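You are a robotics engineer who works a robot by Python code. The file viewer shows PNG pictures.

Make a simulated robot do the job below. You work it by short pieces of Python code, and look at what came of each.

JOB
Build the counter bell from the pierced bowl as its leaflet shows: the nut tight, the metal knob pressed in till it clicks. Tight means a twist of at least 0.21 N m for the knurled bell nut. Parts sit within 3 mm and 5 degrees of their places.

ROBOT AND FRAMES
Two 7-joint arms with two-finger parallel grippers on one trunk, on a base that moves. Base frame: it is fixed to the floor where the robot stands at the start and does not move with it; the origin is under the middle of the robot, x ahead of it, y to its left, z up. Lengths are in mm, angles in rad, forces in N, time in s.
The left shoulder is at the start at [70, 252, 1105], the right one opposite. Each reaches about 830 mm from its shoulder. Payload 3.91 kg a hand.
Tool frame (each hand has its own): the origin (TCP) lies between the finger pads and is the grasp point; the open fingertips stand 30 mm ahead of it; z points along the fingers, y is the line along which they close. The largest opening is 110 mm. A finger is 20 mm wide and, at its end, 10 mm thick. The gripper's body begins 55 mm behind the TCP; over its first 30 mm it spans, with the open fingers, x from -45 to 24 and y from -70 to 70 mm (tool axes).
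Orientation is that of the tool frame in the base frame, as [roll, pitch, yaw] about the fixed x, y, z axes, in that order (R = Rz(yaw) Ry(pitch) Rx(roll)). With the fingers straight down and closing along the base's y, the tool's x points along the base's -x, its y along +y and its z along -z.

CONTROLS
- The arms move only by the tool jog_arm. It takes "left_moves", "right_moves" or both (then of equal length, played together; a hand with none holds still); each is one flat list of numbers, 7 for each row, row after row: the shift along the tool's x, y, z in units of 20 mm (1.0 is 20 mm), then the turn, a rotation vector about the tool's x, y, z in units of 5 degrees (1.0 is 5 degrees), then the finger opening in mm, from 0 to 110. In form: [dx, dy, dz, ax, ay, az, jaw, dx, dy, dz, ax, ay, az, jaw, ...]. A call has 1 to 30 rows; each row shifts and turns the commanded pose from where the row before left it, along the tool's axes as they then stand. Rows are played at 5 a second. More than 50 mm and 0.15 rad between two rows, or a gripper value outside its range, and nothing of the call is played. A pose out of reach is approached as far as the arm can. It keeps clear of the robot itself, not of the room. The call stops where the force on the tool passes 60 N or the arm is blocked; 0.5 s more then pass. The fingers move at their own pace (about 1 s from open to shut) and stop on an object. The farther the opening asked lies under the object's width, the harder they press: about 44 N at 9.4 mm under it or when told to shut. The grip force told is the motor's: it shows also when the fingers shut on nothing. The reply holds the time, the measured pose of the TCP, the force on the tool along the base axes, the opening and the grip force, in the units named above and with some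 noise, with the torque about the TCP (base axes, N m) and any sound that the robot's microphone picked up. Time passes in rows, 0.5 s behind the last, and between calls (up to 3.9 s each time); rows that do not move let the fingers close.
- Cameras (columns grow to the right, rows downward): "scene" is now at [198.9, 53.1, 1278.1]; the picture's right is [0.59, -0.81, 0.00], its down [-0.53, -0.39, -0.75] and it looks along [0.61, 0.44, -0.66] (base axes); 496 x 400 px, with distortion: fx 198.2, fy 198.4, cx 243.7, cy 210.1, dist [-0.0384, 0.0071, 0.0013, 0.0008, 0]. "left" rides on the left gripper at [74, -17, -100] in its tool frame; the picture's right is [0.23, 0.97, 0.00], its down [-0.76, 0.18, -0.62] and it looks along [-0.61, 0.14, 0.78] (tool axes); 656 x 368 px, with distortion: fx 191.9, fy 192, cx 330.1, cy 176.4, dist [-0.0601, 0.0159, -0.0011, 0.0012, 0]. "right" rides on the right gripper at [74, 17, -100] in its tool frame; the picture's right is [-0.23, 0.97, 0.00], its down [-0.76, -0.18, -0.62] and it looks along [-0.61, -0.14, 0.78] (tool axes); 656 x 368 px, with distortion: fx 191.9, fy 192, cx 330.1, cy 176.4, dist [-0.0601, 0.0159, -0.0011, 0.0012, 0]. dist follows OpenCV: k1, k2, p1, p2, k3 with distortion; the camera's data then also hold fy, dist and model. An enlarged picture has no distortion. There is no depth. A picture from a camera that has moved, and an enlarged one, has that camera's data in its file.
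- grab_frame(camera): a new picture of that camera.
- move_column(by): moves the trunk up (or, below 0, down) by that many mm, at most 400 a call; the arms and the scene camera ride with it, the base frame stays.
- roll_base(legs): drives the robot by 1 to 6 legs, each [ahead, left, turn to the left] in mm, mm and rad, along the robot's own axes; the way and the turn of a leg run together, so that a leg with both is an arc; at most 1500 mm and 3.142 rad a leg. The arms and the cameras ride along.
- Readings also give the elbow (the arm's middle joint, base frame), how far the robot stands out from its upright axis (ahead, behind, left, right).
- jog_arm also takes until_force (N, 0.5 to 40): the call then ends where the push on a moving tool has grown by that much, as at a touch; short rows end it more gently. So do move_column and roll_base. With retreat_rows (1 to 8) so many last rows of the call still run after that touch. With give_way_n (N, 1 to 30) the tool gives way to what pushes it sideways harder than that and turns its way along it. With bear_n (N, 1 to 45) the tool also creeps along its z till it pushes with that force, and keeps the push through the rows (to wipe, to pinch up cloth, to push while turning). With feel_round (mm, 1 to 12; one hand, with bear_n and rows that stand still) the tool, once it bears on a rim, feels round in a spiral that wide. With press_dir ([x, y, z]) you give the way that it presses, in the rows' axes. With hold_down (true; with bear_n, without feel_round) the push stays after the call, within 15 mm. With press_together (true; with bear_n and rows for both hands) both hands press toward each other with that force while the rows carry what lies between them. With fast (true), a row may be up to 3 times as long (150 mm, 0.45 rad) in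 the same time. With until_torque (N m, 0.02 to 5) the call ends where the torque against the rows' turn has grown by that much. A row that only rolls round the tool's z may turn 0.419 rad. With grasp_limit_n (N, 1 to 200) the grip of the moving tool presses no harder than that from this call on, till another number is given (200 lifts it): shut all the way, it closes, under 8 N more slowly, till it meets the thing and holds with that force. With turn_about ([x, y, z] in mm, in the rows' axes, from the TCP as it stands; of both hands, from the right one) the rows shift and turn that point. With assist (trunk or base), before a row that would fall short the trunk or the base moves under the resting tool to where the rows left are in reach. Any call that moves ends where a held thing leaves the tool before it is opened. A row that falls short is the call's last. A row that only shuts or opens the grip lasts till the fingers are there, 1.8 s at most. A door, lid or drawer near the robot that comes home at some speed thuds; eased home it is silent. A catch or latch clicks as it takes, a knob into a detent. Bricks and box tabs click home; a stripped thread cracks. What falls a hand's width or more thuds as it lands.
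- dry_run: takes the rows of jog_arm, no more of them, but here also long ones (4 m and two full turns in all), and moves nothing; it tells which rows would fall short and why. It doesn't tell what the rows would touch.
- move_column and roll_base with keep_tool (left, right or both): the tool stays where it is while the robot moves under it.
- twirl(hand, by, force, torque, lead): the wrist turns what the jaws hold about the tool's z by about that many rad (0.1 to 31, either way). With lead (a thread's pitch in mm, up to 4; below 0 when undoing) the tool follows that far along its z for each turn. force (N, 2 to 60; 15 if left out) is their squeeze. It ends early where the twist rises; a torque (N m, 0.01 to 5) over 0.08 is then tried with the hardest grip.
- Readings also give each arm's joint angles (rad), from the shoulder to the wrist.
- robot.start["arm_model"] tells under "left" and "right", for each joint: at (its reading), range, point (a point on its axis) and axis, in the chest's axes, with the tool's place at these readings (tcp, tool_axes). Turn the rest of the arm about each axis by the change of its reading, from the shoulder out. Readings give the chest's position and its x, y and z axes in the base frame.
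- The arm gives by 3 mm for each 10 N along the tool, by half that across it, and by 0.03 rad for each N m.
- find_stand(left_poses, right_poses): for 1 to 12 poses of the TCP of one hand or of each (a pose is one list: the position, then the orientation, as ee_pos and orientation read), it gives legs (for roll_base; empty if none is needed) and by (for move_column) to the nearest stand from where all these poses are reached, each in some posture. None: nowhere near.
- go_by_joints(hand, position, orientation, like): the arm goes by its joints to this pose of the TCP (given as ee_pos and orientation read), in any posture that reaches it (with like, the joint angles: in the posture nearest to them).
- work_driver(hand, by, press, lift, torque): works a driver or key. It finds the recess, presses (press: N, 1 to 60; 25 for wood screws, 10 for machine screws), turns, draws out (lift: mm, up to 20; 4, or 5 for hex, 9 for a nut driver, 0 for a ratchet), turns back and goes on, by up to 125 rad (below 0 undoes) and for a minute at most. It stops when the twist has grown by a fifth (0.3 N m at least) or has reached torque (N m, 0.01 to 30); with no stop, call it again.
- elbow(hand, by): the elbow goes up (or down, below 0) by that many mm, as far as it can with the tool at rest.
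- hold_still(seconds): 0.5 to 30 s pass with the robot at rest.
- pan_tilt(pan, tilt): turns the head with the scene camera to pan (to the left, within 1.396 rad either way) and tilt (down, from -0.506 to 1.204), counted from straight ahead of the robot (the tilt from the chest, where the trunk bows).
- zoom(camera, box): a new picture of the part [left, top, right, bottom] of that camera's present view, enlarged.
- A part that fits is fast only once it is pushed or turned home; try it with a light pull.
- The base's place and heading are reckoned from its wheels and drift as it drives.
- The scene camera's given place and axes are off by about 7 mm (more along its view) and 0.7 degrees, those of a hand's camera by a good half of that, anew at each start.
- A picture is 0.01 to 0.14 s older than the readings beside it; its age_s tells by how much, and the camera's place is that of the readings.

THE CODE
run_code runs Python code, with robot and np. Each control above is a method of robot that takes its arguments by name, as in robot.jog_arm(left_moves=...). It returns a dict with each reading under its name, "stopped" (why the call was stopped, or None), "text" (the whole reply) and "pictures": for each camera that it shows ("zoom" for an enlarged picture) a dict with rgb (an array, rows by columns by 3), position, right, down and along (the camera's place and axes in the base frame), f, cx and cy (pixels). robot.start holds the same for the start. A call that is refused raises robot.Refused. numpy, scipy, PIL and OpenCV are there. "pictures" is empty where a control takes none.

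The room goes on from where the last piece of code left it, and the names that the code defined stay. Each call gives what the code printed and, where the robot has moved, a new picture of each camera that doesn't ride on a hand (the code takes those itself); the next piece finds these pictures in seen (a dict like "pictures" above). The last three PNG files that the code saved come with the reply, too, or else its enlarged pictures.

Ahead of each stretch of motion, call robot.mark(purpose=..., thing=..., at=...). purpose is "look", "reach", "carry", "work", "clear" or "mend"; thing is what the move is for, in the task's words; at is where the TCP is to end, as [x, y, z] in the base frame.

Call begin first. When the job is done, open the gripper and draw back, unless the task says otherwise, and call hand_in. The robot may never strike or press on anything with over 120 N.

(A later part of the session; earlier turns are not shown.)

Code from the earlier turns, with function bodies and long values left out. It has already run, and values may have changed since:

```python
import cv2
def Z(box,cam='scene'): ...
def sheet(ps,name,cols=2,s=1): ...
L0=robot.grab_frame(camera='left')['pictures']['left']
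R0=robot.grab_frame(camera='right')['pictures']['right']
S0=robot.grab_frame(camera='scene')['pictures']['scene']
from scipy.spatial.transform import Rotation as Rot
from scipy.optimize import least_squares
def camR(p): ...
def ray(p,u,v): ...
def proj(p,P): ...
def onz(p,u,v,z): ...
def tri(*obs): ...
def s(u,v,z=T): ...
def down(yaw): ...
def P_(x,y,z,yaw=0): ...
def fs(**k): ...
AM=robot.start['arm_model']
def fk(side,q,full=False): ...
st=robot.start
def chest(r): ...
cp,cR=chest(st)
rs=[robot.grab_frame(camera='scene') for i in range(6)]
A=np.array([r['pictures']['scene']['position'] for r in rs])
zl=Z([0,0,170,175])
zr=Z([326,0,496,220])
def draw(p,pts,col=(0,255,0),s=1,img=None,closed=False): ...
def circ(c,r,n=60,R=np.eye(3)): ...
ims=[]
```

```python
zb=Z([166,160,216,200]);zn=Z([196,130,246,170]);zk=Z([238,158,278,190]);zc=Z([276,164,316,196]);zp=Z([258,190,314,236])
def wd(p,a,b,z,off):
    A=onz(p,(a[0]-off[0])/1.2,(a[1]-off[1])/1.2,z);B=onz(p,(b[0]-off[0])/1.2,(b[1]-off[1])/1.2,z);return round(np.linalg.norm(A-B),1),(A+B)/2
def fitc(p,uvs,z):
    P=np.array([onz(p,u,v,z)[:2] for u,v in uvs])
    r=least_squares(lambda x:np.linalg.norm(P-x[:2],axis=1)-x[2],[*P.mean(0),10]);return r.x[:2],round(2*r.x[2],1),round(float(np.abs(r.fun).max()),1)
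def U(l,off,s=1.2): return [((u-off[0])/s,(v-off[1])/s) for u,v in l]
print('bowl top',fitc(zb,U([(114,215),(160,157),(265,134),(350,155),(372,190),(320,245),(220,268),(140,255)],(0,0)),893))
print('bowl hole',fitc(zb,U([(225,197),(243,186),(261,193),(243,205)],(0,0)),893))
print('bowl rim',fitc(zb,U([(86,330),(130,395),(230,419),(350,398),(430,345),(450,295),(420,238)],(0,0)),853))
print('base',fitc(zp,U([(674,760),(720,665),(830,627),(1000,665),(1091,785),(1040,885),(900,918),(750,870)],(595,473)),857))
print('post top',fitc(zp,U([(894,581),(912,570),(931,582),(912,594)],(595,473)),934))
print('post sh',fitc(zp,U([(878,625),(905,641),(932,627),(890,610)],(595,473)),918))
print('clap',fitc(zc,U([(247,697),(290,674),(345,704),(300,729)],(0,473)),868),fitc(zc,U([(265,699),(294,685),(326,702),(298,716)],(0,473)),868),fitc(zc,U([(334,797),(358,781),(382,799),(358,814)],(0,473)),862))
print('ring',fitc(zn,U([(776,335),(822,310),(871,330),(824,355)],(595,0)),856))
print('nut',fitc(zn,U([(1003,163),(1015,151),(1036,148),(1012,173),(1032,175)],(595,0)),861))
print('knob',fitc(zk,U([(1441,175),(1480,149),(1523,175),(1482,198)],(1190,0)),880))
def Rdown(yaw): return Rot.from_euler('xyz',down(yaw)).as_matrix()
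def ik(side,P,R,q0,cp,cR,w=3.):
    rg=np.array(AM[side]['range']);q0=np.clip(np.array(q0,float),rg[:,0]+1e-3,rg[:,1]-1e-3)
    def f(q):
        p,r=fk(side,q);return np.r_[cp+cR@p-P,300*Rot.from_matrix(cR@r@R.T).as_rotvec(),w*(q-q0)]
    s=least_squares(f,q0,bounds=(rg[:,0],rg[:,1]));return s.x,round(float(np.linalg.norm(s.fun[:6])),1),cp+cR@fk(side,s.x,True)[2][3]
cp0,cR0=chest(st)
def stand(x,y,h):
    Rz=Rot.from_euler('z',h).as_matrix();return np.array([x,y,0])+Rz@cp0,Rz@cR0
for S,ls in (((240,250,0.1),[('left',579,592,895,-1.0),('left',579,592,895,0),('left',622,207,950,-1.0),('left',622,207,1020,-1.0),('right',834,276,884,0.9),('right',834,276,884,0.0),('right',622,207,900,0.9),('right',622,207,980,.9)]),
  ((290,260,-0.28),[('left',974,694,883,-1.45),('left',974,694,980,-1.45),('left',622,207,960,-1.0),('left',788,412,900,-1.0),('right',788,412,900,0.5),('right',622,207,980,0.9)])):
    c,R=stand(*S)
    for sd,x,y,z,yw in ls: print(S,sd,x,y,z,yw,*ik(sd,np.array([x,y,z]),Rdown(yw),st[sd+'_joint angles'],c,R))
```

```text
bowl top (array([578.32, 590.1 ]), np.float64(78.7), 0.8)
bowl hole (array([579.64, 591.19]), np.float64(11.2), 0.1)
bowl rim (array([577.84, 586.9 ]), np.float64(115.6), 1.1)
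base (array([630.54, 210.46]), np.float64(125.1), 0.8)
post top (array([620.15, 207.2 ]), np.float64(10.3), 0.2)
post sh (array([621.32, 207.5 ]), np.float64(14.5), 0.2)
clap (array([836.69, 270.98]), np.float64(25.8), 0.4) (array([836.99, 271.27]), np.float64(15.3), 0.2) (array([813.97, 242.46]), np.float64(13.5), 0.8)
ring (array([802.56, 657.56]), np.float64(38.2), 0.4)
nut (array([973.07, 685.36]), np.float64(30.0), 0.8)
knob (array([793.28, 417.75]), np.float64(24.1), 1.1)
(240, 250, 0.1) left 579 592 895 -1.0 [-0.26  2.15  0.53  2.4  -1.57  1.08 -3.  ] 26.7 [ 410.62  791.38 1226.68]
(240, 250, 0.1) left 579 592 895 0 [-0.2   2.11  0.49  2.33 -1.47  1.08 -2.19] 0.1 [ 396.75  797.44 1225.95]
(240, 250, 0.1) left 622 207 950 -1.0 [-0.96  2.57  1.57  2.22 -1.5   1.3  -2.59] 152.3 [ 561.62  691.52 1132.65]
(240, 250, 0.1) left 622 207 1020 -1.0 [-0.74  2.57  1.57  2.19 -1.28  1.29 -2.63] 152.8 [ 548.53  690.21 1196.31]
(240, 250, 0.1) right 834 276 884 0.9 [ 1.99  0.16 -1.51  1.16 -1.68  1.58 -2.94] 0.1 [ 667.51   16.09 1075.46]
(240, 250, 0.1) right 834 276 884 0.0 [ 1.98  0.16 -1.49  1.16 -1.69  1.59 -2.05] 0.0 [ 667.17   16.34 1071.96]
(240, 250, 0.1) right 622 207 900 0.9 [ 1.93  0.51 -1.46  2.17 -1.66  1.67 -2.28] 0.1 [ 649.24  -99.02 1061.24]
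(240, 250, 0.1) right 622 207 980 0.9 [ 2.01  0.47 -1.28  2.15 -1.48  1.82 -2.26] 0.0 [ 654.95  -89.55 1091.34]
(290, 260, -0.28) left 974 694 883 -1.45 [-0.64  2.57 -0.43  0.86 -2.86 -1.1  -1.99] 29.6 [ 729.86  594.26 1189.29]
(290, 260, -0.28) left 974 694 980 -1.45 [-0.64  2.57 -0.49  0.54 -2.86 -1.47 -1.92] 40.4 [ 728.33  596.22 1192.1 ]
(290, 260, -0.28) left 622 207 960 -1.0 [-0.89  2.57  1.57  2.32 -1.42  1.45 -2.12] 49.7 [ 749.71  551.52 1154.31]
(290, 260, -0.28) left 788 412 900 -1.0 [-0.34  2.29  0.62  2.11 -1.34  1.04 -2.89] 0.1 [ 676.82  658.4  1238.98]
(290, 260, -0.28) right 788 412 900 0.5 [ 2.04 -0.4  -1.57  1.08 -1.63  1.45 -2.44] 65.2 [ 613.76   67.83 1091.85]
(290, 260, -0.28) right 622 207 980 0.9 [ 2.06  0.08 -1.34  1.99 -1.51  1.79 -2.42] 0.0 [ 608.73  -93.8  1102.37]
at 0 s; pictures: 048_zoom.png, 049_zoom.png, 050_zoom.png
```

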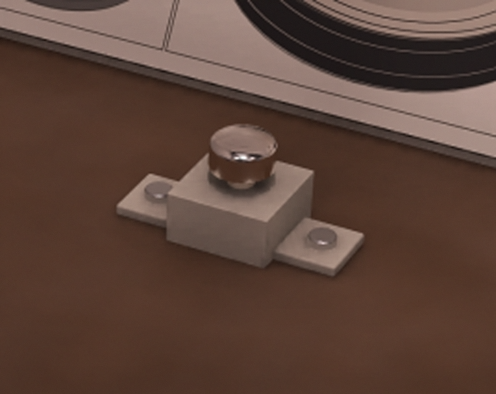

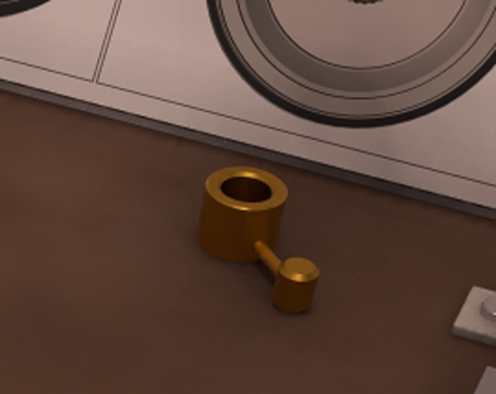

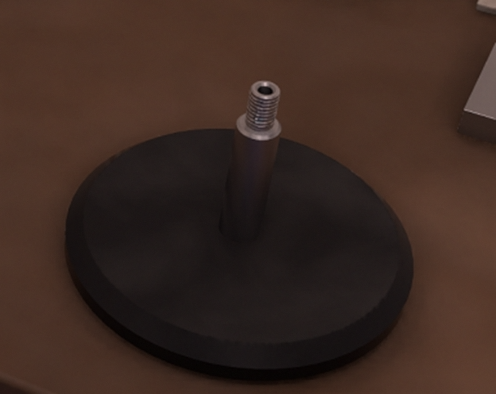

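```python
def rotm(a,t):
    a=a/np.linalg.norm(a);K=np.array([[0,-a[2],a[1]],[a[2],0,-a[0]],[-a[1],a[0],0]]);return np.eye(3)+np.sin(t)*K+(1-np.cos(t))*K@K
AX={s:np.array(AM[s]['axis']) for s in AM};PT={s:np.array(AM[s]['point']) for s in AM};RG=np.array(AM['left']['range'])
def fkJ(side,q):
    m=AM[side];R=np.eye(3);t=np.zeros(3);pts=np.zeros((7,3));ax=np.zeros((7,3))
    for i in range(7):
        a=AX[side][i];p=PT[side][i];pts[i]=R@p+t;ax[i]=R@a
        Ri=rotm(a,q[i]-m['at'][i]);t=R@(p-Ri@p)+t;R=R@Ri
    P=R@np.array(m['tcp'])+t;RT=R@np.array(m['tool_axes']).T
    return P,RT,np.r_[np.cross(ax,P-pts).T,300*ax.T],pts
def ik2(side,P,R,q,cp,cR,it=40):
    Pc=cR.T@(P-cp);Rc=cR.T@R;q=np.array(q,float)
    for k in range(it):
        p,r,J,pts=fkJ(side,q);e=np.r_[Pc-p,300*Rot.from_matrix(Rc@r.T).as_rotvec()]
        if np.linalg.norm(e)<.3:break
        dq=J.T@np.linalg.solve(J@J.T+100*np.eye(6),e);dq*=min(1,.5/np.abs(dq).max());q=np.clip(q+dq,RG[:,0],RG[:,1])
    return q,np.linalg.norm(e),cp+cR@pts[3]
rng=np.random.default_rng(0)
def gik(side,P,R,cp,cR,n=60,top=4):
    out=[]
    for k in range(n):
        q,e,el=ik2(side,P,R,rng.uniform(RG[:,0],RG[:,1]),cp,cR)
        if e<1: out.append((min((q-RG[:,0]).min(),(RG[:,1]-q).min()),q,el))
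    out.sort(key=lambda o:-o[0]);res=[]
    for o in out:
        if all(np.abs(o[1]-r[1]).max()>1.2 for r in res):res.append(o)
    return res[:top]
for S,ls in (((240,250,0.1),[('left',579,592,895,0),('left',622,207,950,-.6),('left',622,207,1020,-.6)]),
  ((290,260,-0.28),[('left',974,688,883,-1.45),('left',974,688,980,-1.45),('left',622,207,960,-1.0),('left',788,412,900,-1.0)])):
    c,R=stand(*S)
    for sd,x,y,z,yw in ls:
        print(S,sd,x,y,z,yw)
        for o in gik(sd,np.array([x,y,z]),Rdown(yw),c,R): print('    ',round(o[0],2),o[1],o[2])
```

```text
(240, 250, 0.1) left 579 592 895 0
     0.18 [-0.4   1.99  0.74  2.33 -1.53  1.25 -2.18] [ 388.75  814.9  1181.82]
     0.18 [ 1.32  1.17 -0.77  2.34 -1.73  1.81 -2.21] [ 377.35  815.24 1016.02]
     0.18 [ 2.67  1.18 -2.31  2.34 -1.54  1.29 -2.17] [ 386.9   818.32 1169.53]
     0.18 [ 2.68  1.18 -2.32  2.34  1.6  -1.28  0.97] [ 387.09  817.94 1171.06]
(240, 250, 0.1) left 622 207 950 -0.6
     0.38 [ 2.12  0.01 -1.5   1.77 -1.52  1.63 -2.09] [ 618.25  514.95 1119.79]
     0.32 [ 2.64 -0.08 -1.97  1.77  2.1  -1.09  0.89] [ 574.35  483.03 1269.67]
(240, 250, 0.1) left 622 207 1020 -0.6
     0.42 [ 2.36  0.02 -1.52  1.72 -1.29  1.59 -2.13] [ 605.78  514.96 1196.65]
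     0.36 [ 2.61  0.   -1.75  1.72  2.07 -1.34  0.91] [ 577.16  507.14 1266.39]
(290, 260, -0.28) left 974 688 883 -1.45
     0.54 [2.09 0.15 1.7  1.04 1.5  1.46 0.79] [ 760.41  466.89 1103.42]
     0.54 [ 2.09  1.13 -1.69  1.04 -1.51  1.47  1.87] [ 667.72  713.33 1101.85]
     0.51 [ 2.02  1.14 -1.58  1.04  1.58 -1.5  -1.27] [ 667.11  713.74 1094.21]
     0.43 [-0.72  2.08  0.85  1.04  1.93 -1.3  -1.31] [ 674.31  702.6  1145.56]
(290, 260, -0.28) left 974 688 980 -1.45
     0.48 [2.31 0.16 1.73 1.02 1.28 1.53 0.82] [ 753.46  471.93 1173.76]
     0.43 [-0.44  2.13  0.66  1.02 -1.11  1.44  1.8 ] [ 666.61  695.61 1196.88]
     0.38 [-0.38  2.19  0.49  1.02  2.16 -1.38 -1.37] [ 668.22  686.37 1212.37]
     0.25 [ 2.12  1.12 -1.4   1.02 -1.67  1.75  1.86] [ 670.53  710.1  1116.51]
(290, 260, -0.28) left 622 207 960 -1.0
     0.3 [ 2.52  0.34 -1.81  2.22 -1.28  1.26 -2.09] [ 734.38  481.53 1235.2 ]
     0.3 [ 2.17  0.37 -1.5   2.22  1.7  -1.61  1.13] [ 759.43  482.98 1134.82]
(290, 260, -0.28) left 788 412 900 -1.0
     0.4 [-0.68  2.11  1.07  2.11  1.65 -1.32  0.3 ] [ 680.04  692.03 1162.65]
     0.39 [ 1.9   1.08 -1.4   2.11  1.5  -1.62  0.3 ] [ 678.12  700.13 1076.42]
     0.17 [ 2.15  1.08 -1.7   2.11 -1.58  1.5  -2.83] [ 679.69  700.04 1113.34]
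     0.14 [-1.01  2.06  1.47  2.11 -1.58  1.51 -2.83] [ 679.59  700.24 1110.26]
at 0 s; pictures: none, as the robot has not moved
```

```python
LOG=[];last=st
def note(r,show=True):
    global last
    last=r;LOG.append({k:v for k,v in r.items() if k!='pictures'})
    if show: print(r['text'])
    return r
robot.mark(purpose='reach',thing='clapper on the table',at=[715,295,1159])
# arc leg: chord (250,210) with turn 0.15 -> body-frame way is the chord turned back by half of the turn
h=0.15;c=Rot.from_euler('z',-h/2).apply([250,210,0])
r=note(robot.roll_base(legs=[[float(c[0]),float(c[1]),h]]))
print(r.keys(), r['pictures'].keys())
```

```text
time_s: 2.6
left_ee_pos: [476.5, 619.5, 1183.7]
left_orientation: [-3.141, -0.001, -2.988]
left_wrist_force: [-0.3, 0.2, -0.7]
left_torque: [0.03, 0.0, -0.01]
left_grip_width: 110.0
left_grasp_force: 0.0
left_joint angles: [0.688, 1.962, 0.562, 2.115, -0.808, 1.925, -2.372]
left_elbow: [233.8, 766.0, 1246.9]
right_ee_pos: [715.7, 296.6, 1156.9]
right_orientation: [3.141, 0.0, -2.989]
right_wrist_force: [0.8, 0.2, -0.5]
right_torque: [-0.05, -0.06, -0.03]
right_grip_width: 110.0
right_grasp_force: 0.0
right_joint angles: [2.379, 0.066, -1.199, 1.321, -1.36, 2.011, -1.784]
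right_elbow: [669.6, 22.0, 1212.9]
trunk travel left (down, up): [-369.0, 145.0]
robot x, y, heading: [249.4, 205.5, 0.149]
stands out: [519.0, 301.0, 633.0, 319.0]
chest position: [302.4, 215.5, 1113.9]
chest axes: [[0.8607, 0.1323, -0.4917], [-0.1521, 0.9884, -0.0003], [0.4859, 0.0751, 0.8708]]
head pan, tilt: [0.63, 0.723]
dict_keys(['stopped', 'text', 'time_s', 'left_ee_pos', 'left_orientation', 'left_wrist_force', 'left_torque', 'left_grip_width', 'left_grasp_force', 'left_joint angles', 'left_elbow', 'right_ee_pos', 'right_orientation', 'right_wrist_force', 'right_torque', 'right_grip_width', 'right_grasp_force', 'right_joint angles', 'right_elbow', 'trunk travel left (down, up)', 'robot x, y, heading', 'stands out', 'chest position', 'chest axes', 'head pan, tilt', 'pictures']) dict_keys([])
at 3 s; pictures: scene
```

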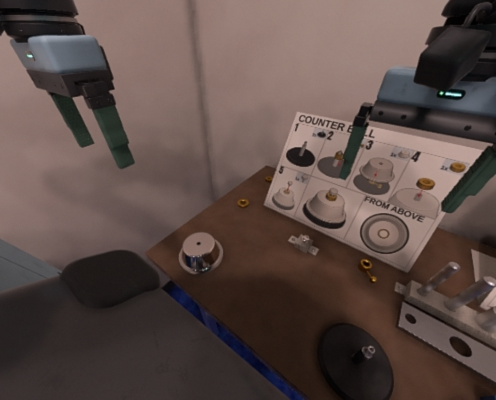

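```python
def G(c): return robot.grab_frame(camera=c)['pictures'][c]
L1,R1,S1=G('left'),G('right'),G('scene')
for p in (L1,R1,S1): print(p['position'],p['along']*100,p['right']*100)
def pose(r,sd): return np.array(r[sd+'_ee_pos'],float),Rot.from_euler('xyz',r[sd+'_orientation']).as_matrix()
def fkpose(r,sd):
    c,R=chest(r);p,q=fk(sd,r[sd+'_joint angles']);return c+R@p,R@q
for rr,a,b in((st,L0,R0),(last,L1,R1)):
  for sd,p in(('left',a),('right',b)):
    P,R=pose(rr,sd);P2,R2=fkpose(rr,sd)
    print(sd,R.T@(p['position']-P),R2.T@(p['position']-P2),R.T@p['along']*100,R.T@p['right']*100)
sheet([L1,R1],'a.png',1,2);sheet([S1],'b.png',1,2.5)
```

```text
[ 407.3  594.2 1284. ] [ 57.78  23.15 -78.26] [-37.32  92.78  -0.1 ]
[ 640.   300.7 1258.7] [ 62.08  -4.68 -78.26] [ 7.72 99.7   0.17]
[ 438.   290.2 1277.9] [ 53.22  52.9  -66.11] [ 70.5  -70.92   0.01]
left [  74.27  -16.66 -102.01] [  73.57  -15.59 -100.24] [-60.75  14.18  78.16] [22.95 97.33  0.17]
right [ 72.59  17.98 -99.84] [  72.55   18.33 -100.31] [-60.76 -14.21  78.15] [-22.87  97.36  -0.07]
left [  72.36  -14.47 -100.22] [  73.57  -15.43 -100.32] [-60.72  14.08  78.19] [22.69 97.4   0.06]
right [  74.2    15.62 -101.79] [  73.99   16.04 -100.98] [-60.65 -14.11  78.25] [-22.78  97.37  -0.11]
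at 3 s; pictures: a.png, b.png
```

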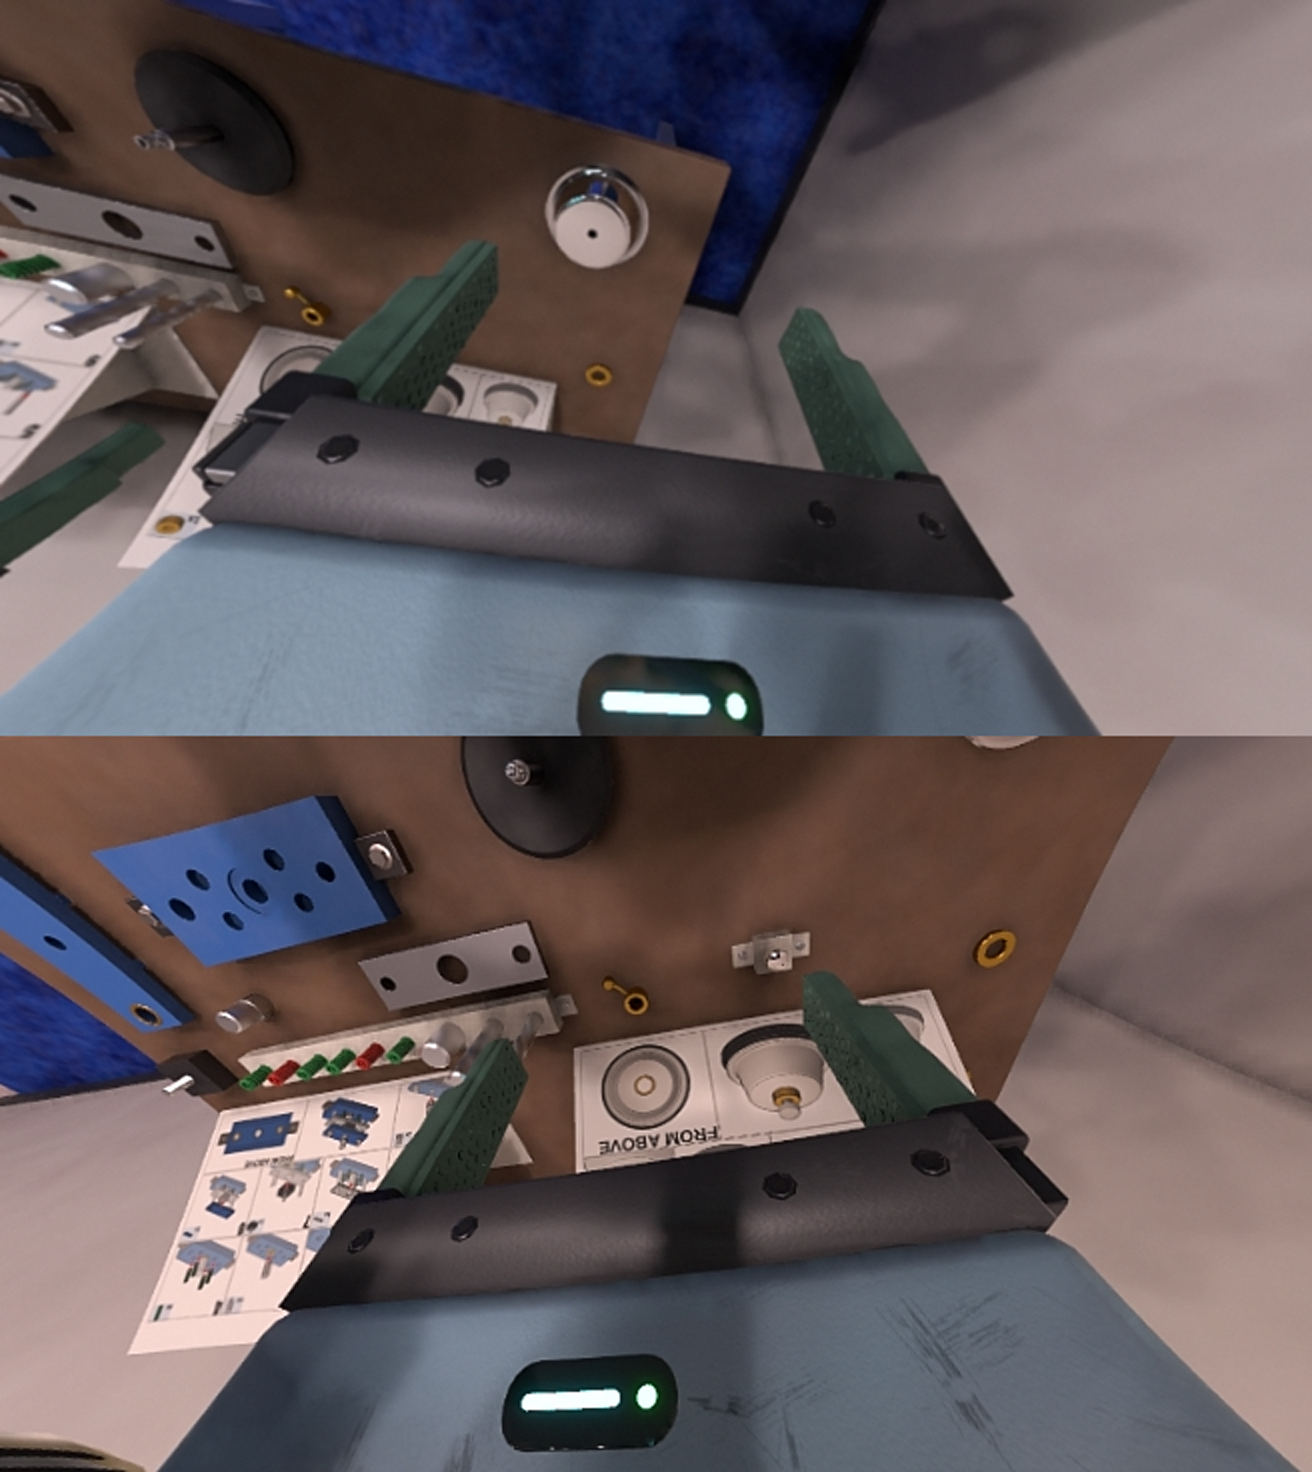

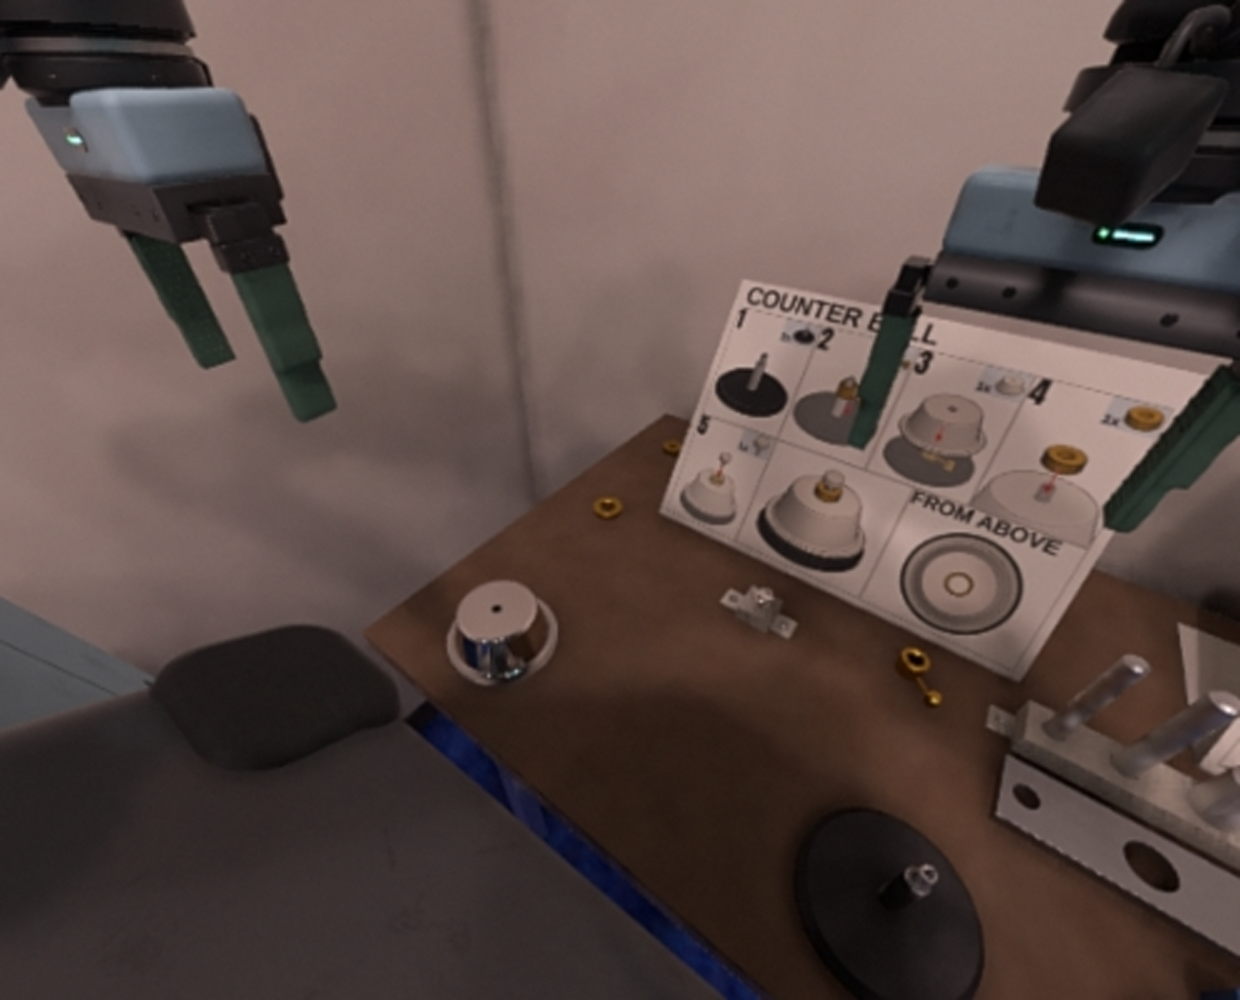

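```python
from scipy.ndimage import map_coordinates, gaussian_filter
from scipy.optimize import minimize
def o1(l=None,r=None,s=None):
    o=[]
    if l:o.append((L1,l[0]/2-.25,l[1]/2-.25))
    if r:o.append((R1,r[0]/2-.25,(r[1]-736)/2-.25))
    if s:o.append((S1,s[0]/2.5-.3,s[1]/2.5-.3))
    return tri(*o)
LM={}
for n,a,rad in (('post',((141,142),(514,769),(929,873)),2.3),('clap',((313,316),(636,1002),(915,658)),7.6),('hammer',((289,293),(607,984),(934,697)),6),('ring',((598,376),(995,948),(607,506)),10.5),('bowl',((592,233),None,(496,608)),5.5),
   ('pl1',((204,243),(521,954),(1026,796)),8),('pl2',((121,225),(452,969),(1152,866)),14),('pl3',((22,203),(387,983),None),8),('knob',(None,(779,961),(765,596)),12),
   ('lfBL',((557,383),(931,990),(660,513)),0),('lfBR',((263,326),(573,1048),(1020,680)),0),('lfTR',((118,566),None,(1232,360)),0),('pin1',((124,342),None,(1135,664)),0),('sc1',(None,(742,954),(783,625)),4),('sc2',(None,(800,944),(734,598)),4)):
    P,e=o1(*a);print(n,P,e);LM[n]=[P,rad]
SZ={'scene':(496,400),'left':(656,368),'right':(656,368)}
def zoomat(cam,p,P,k=6):
    W,H=SZ[cam];u,v=proj(p,P)[0]
    if (np.array(P)-p['position'])@p['along']<=0 or not(2<u<W-2 and 2<v<H-2): return None
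    w,h=W/k,H/k;l=min(max(u-w/2,0),W-w);t=min(max(v-h/2,0),H-h)
    return Z([int(l),int(t),int(l+w),int(t+h)],cam)
def rect(p,C,half,n=240):
    g=np.linspace(-half,half,n);X,Y=np.meshgrid(g,-g)
    uv=proj(p,np.stack([C[0]+X.ravel(),C[1]+Y.ravel(),np.full(n*n,C[2])],1)).astype(np.float32)
    return cv2.remap(p['rgb'],uv[:,0].reshape(n,n),uv[:,1].reshape(n,n),cv2.INTER_CUBIC)
def cfit(p,C,r,pol=1,search=5,dr=.15,arc=None,sig=1.0,ch=None):
    """level circle at height C[2]; pol=+1 brighter outside"""
    g=p['rgb'].astype(float);g=g.mean(2) if ch is None else g@np.array(ch)
    g=gaussian_filter(np.sqrt(np.clip(g,0,None)+5),sig)
    a=np.linspace(0,2*np.pi,90,endpoint=False) if arc is None else np.asarray(arc)
    d=np.stack([np.cos(a),np.sin(a),0*a],1);C=np.array(C,float)
    e=1.3*np.linalg.norm(C-p['position'])/p['f']
    def sc(x):
        c=np.array([x[0],x[1],C[2]]);A=proj(p,np.r_[c+d*(x[2]+e),c+d*(x[2]-e)])
        v=map_coordinates(g,[A[:,1],A[:,0]],order=1,mode='nearest');v=v[:len(a)]-v[len(a):]
        v=np.abs(v) if pol==0 else pol*v
        return -np.mean(np.sign(v)*np.sqrt(np.abs(v)+.05))+10*max(0,abs(x[2]/r-1)-dr)
    stp=max(e,search/12);gs=np.arange(-search,search+1e-6,stp)
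    best=min(((sc([C[0]+i,C[1]+j,r]),i,j) for i in gs for j in gs))
    x0=np.array([C[0]+best[1],C[1]+best[2],r])
    s=minimize(sc,x0,method='Nelder-Mead',options=dict(xatol=.005,fatol=1e-5,initial_simplex=np.r_[[x0],x0+np.eye(3)*e]))
    return np.array([s.x[0],s.x[1],C[2]]),s.x[2],-s.fun
def tile(p,C,r,half=None,label=''):
    half=half or max(2*r,9);im=rect(p,C,half);k=239/(2*half)
    for a in np.linspace(0,2*np.pi,24,endpoint=False): cv2.circle(im,(int(round(119.5+k*r*np.cos(a))),int(round(119.5+k*r*np.sin(a)))),1,(0,255,0),-1)
    cv2.putText(im,label,(3,14),0,.45,(255,255,0),1);return im
VIEWS=[]
def view(cam,names,stand_id=1):
    p=G(cam);v=dict(cam=cam,p=p,z={},obs={},log=len(LOG)-1,stand=stand_id)
    for n in names:
        z=zoomat(cam,p,LM[n][0])
        if z is not None:v['z'][n]=z
    VIEWS.append(v);return v
ts=[]
for cam,ns in(('left',['post','clap','ring','bowl','pl1','pl2','pl3']),('right',['post','clap','ring','pl1','pl2','pl3']),('scene',['post','clap','ring','bowl','pl1','pl2'])):
    v=view(cam,ns)
    for n,z in v['z'].items():
        C,r,q=cfit(z,LM[n][0],LM[n][1],search=6);v['obs'][n]=(C,r);print(cam,n,C,round(r,2),round(q,2));ts.append(tile(z,C,r,label=cam+' '+n))
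sheet(ts,'a.png',7)
sheet([Z([230,160,290,215]),Z([280,222,330,262]),Z([340,250,392,292]),Z([335,332,390,376])],'b.png',2,1.3)
```

```text
post [619.47 210.51 941.57] [3.7, 3.5, 4.7]
clap [820.46 267.49 881.71] [3.3, 6.7, 6.3]
hammer [799.23 238.84 875.15] [2.9, 6.5, 6.0]
ring [794.46 648.76 861.97] [0.9, 4.1, 4.3]
bowl [573.71 583.36 902.03] [3.7, 3.7]
pl1 [759.01 158.42 878.42] [3.8, 6.2, 5.6]
pl2 [765.89  84.01 882.13] [4.0, 5.7, 4.9]
pl3 [779.59  -6.22 870.16] [2.7, 2.7]
knob [779.64 407.27 895.93] [2.5, 2.5]
lfBL [839.44 595.88 856.29] [2.4, 1.2, 2.8]
lfBR [879.4  185.2  868.88] [3.7, 7.9, 6.4]
lfTR [1027.8   203.79 1126.79] [7.1, 7.1]
pin1 [821.38 164.51 988.86] [1.8, 1.8]
sc1 [777.1  377.46 876.28] [5.1, 5.1]
sc2 [771.24 433.57 876.49] [4.0, 4.0]
left post [615.64 214.3  941.57] 2.25 2.57
left clap [818.46 270.5  881.71] 7.41 2.11
left ring [793.28 650.45 861.97] 10.43 1.45
left bowl [570.81 584.28 902.03] 5.16 2.68
left pl1 [755.43 163.18 878.42] 9.2 2.02
left pl2 [761.26  90.94 882.13] 15.61 2.07
left pl3 [780.93  -2.58 870.16] 8.03 2.22
right post [624.67 209.43 941.57] 2.22 0.82
right clap [821.01 261.3  881.71] 7.73 1.89
right ring [794.38 645.02 861.97] 10.48 1.68
right pl1 [759.27 152.53 878.42] 9.2 1.76
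right pl2 [766.79  77.97 882.13] 15.73 1.99
right pl3 [779.68  -7.65 870.16] 8.24 2.13
scene post [622.74 212.91 941.57] 2.52 1.81
scene clap [824.33 270.75 881.71] 7.5 2.0
scene ring [797.96 651.33 861.97] 10.23 1.39
scene bowl [577.43 582.59 902.03] 5.02 2.32
scene pl1 [762.65 161.93 878.42] 9.2 1.87
scene pl2 [769.    87.7  882.13] 15.58 2.08
at 3 s; pictures: a.png, b.png
```

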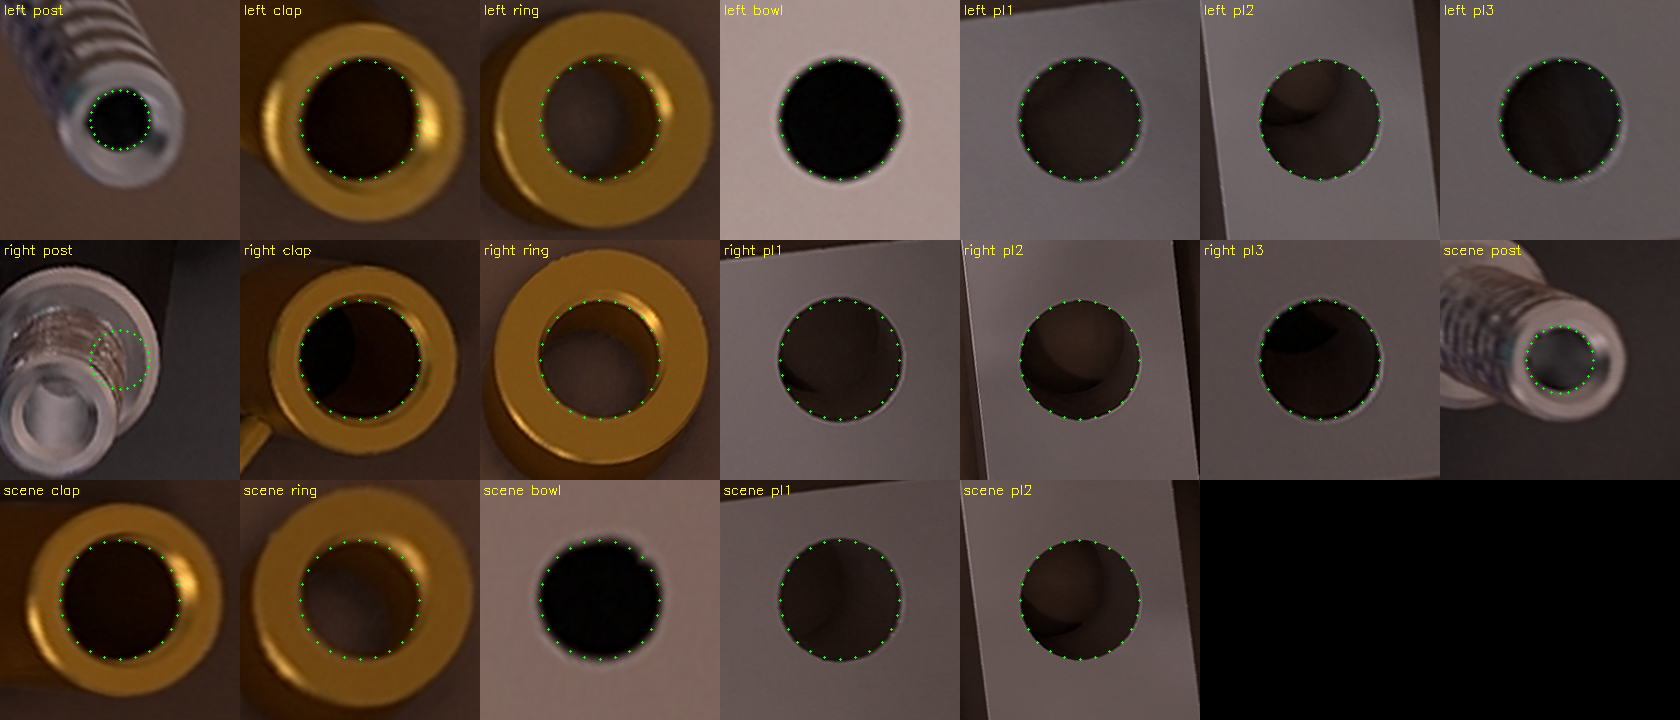

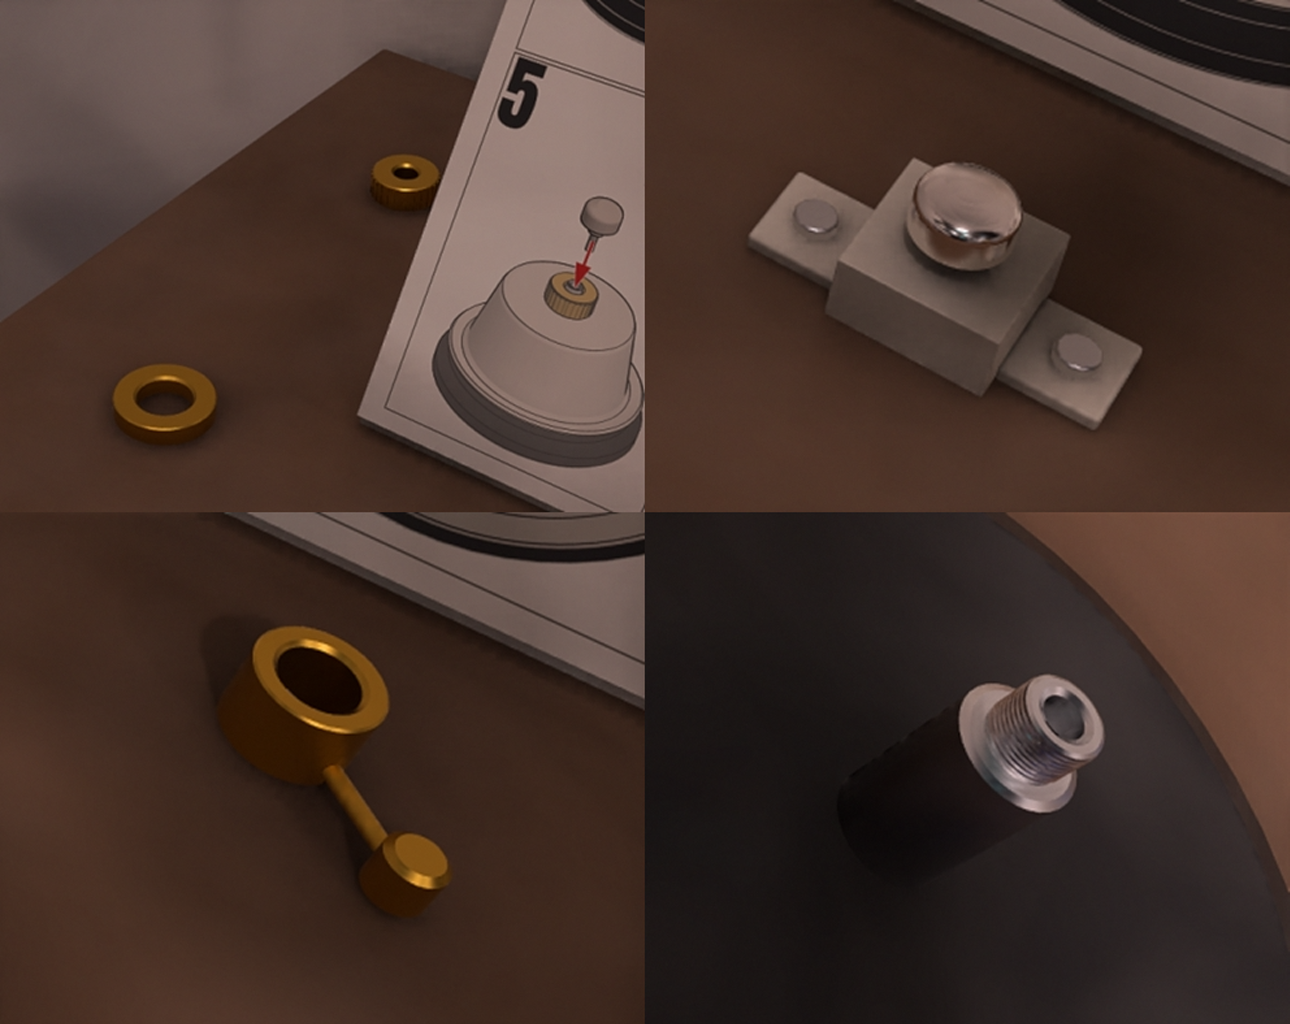

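```python
from scipy.spatial.transform import Slerp
from scipy.interpolate import PchipInterpolator
v=VIEWS[1];C,r,q=cfit(v['z']['post'],[620.0,205.2,941.57],2.5,pol=0,search=.8);v['obs']['post']=(C,r);print(C,r)
CMD={'right':[np.array([715.8,295.8,1158.5]),Rdown(0.1527),110.],'left':[np.array([477.4,621.2,1184.2]),Rdown(0.1527),110.]}
def path(sd,way,R=None,jaw=None,v=40,w=.12,n=None,blend=30,rspan=(0,1),jspan=(0,1)):
    """smooth path through way points (corners rounded); v = top speed in mm a row"""
    P0,R0_,j0=CMD[sd];R=R0_ if R is None else R;jaw=j0 if jaw is None else jaw
    W=[P0]+[np.array(x,float) for x in way];pts=[W[0]]
    for i in range(1,len(W)-1):
        a=W[i-1]-W[i];b=W[i+1]-W[i];la,lb=np.linalg.norm(a),np.linalg.norm(b)
        A=W[i]+a/la*min(blend,la/2);B=W[i]+b/lb*min(blend,lb/2)
        pts+=[(1-t)**2*A+2*t*(1-t)*W[i]+t*t*B for t in np.linspace(0,1,12)]
    pts=np.array(pts+[W[-1]]);s=np.r_[0,np.cumsum(np.linalg.norm(np.diff(pts,axis=0),axis=1)+1e-9)]
    rv=Rot.from_matrix(R0_.T@R).as_rotvec()
    if n is None: n=max(2,int(np.ceil(1.3*max(s[-1]/v,np.linalg.norm(rv)/w/(rspan[1]-rspan[0])))))
    t=(np.arange(n)+.5)/n;sp=np.minimum(1,np.minimum(t,1-t)/.23);u=np.cumsum(sp)/sp.sum()
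    cl=lambda x,a:min(1,max(0,(x-a[0])/(a[1]-a[0])))
    return [(np.array([np.interp(x*s[-1],s,pts[:,k]) for k in range(3)]),R0_@Rot.from_rotvec(rv*cl(x,rspan)).as_matrix(),jaw if x>=jspan[0] else j0) for x in u]
def rows(sd,ps):
    P,R,_=CMD[sd];o=[]
    for p,r,j in ps:
        o+=list(R.T@(p-P)/20)+list(np.degrees(Rot.from_matrix(R.T@r).as_rotvec())/5)+[j];P,R=p,r
    return [float(round(x,5)) for x in o]
def brief(r,sd):
    P,R=pose(r,sd);F,FR=fkpose(r,sd)
    print(sd,'t',r['time_s'],'stop:',r['stopped'],'\n  ee',P,'cmd',CMD[sd][0],'fk',F,'rot err mrad',1000*Rot.from_matrix(R@CMD[sd][1].T).as_rotvec(),'\n  F',r[sd+'_wrist_force'],'T',r[sd+'_torque'],'jaw',r[sd+'_grip_width'],r[sd+'_grasp_force'],'q',r[sd+'_joint angles'],'elbow',r[sd+'_elbow'],'chest',r['chest position'],r['trunk travel left (down, up)'])
    std=('time_s','left_','right_','trunk','robot x','stands','chest','head')
    for l in r['text'].split('\n'):
        if not l.startswith(std) or 'mean' in l: print('  >',l)
def go(left=None,right=None,dry=False,**k):
    d={s:p for s,p in(('left',left),('right',right)) if p is not None};n=max(len(p) for p in d.values())
    d={s:p+[p[-1]]*(n-len(p)) for s,p in d.items()}
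    a={s+'_moves':rows(s,p) for s,p in d.items()}
    if dry: print(robot.dry_run(**a)['text']);return
    r=note(robot.jog_arm(**a,**k),False)
    for s,p in d.items(): CMD[s]=list(p[-1]);brief(r,s)
    LOG[-1]['cmd']={s:[np.array(x) for x in CMD[s]] for s in CMD}
    return r
LOG[-1]['cmd']={s:[np.array(x) for x in CMD[s]] for s in CMD}
pp=path('right',[[815,269,1040],[822,267,990]],Rdown(0.72),56)
print(len(pp))
go(right=pp+[(np.array([822,267,888.]),Rdown(.72),56)],dry=True)
```

```text
[620.81 204.7  941.57] 2.274829665356549
7
every row is in reach
at 3 s; pictures: scene
```

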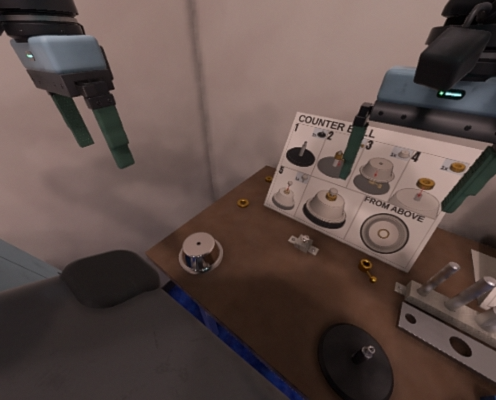

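```python
robot.mark(purpose='reach',thing='clapper',at=[822,267,888])
go(right=pp)
v=view('right',['post','clap','ring','pl1','pl2','pl3','hammer','knob','sc1','sc2','lfBL','lfBR'])
print(v['p']['position'],list(v['z']))
sheet([v['p']],'a.png',1,2)
```

```text
right t 4.4 stop: None 
  ee [820.8 266.5 990.2] cmd [822. 267. 990.] fk [821.25 266.91 989.69] rot err mrad [-0.03  3.96  0.59] 
  F [0.3, -0.5, -0.2] T [-0.01, 0.03, -0.01] jaw 55.7 0.1 q [2.232, 0.176, -1.569, 1.234, -1.44, 1.648, -2.648] elbow [687.8, -13.7, 1154.3] chest [302.2, 215.4, 1113.9] [-369.0, 145.0]
  > right joints allow a turn about the tool's z of: [5.76, -0.349]
[ 755.1  231.2 1091.6] ['clap', 'ring', 'hammer', 'knob', 'sc1', 'sc2', 'lfBL', 'lfBR']
at 4 s; pictures: scene, a.png
```

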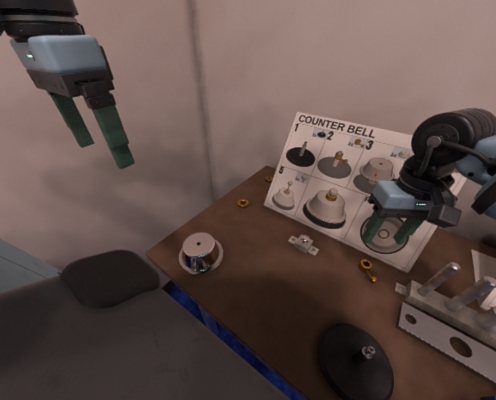

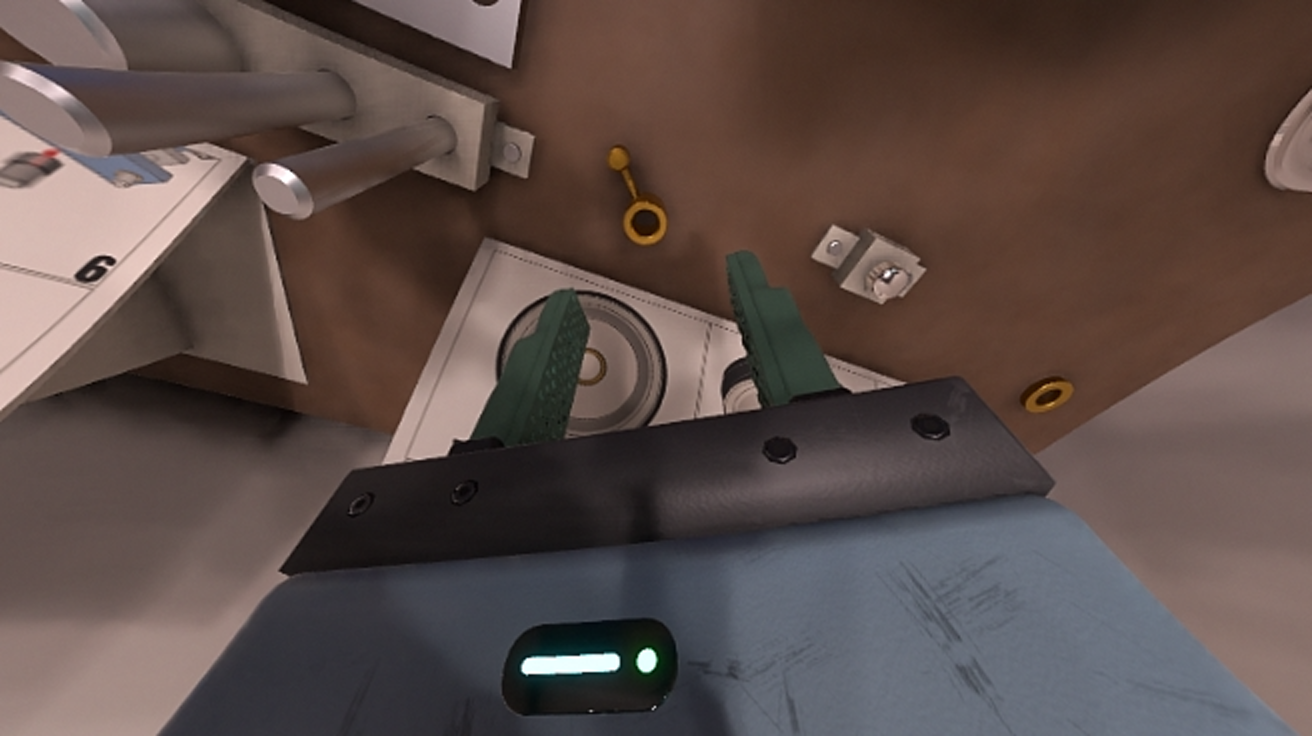

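```python
vR2=VIEWS[-1]
def fingerbox(w,s): return np.array([[10,s*w/2,0],[10,s*w/2,30],[-10,s*w/2,30],[-10,s*w/2,0],[-10,s*w/2,30],[-10,s*(w/2+10),30],[10,s*(w/2+10),30],[10,s*w/2,30],[10,s*(w/2+10),30],[10,s*(w/2+10),0]],float)
P,R=fkpose(last,'right');ims=[];FZ={}
S2=G('scene');L2=G('left')
for cam,p in(('right',vR2['p']),('scene',S2),('left',L2)):
  for s_ in(-1,1):
    z=zoomat(cam,p,P+R@[0,s_*30,22],6);FZ[cam,s_]=z
    ims.append(draw(z,P+fingerbox(56,s_)@R.T))
sheet(ims,'a.png',2,1.3)
ts=[]
for n in('clap','ring'):
    z=vR2['z'][n];C,r,q=cfit(z,LM[n][0],LM[n][1],search=8);vR2['obs'][n]=(C,r);print(n,C,r,q);ts.append(tile(z,C,r,label=n))
for n in('hammer','knob','sc1','sc2','lfBR'): ts.append(tile(vR2['z'][n],LM[n][0],LM[n][1],20,label=n))
sheet(ts,'b.png',7)
```

```text
clap [824.36 259.12 881.71] 7.790377905990175 1.454752732896901
ring [798.02 643.4  861.97] 10.170162842268603 1.6162133066786692
at 4 s; pictures: a.png, b.png
```

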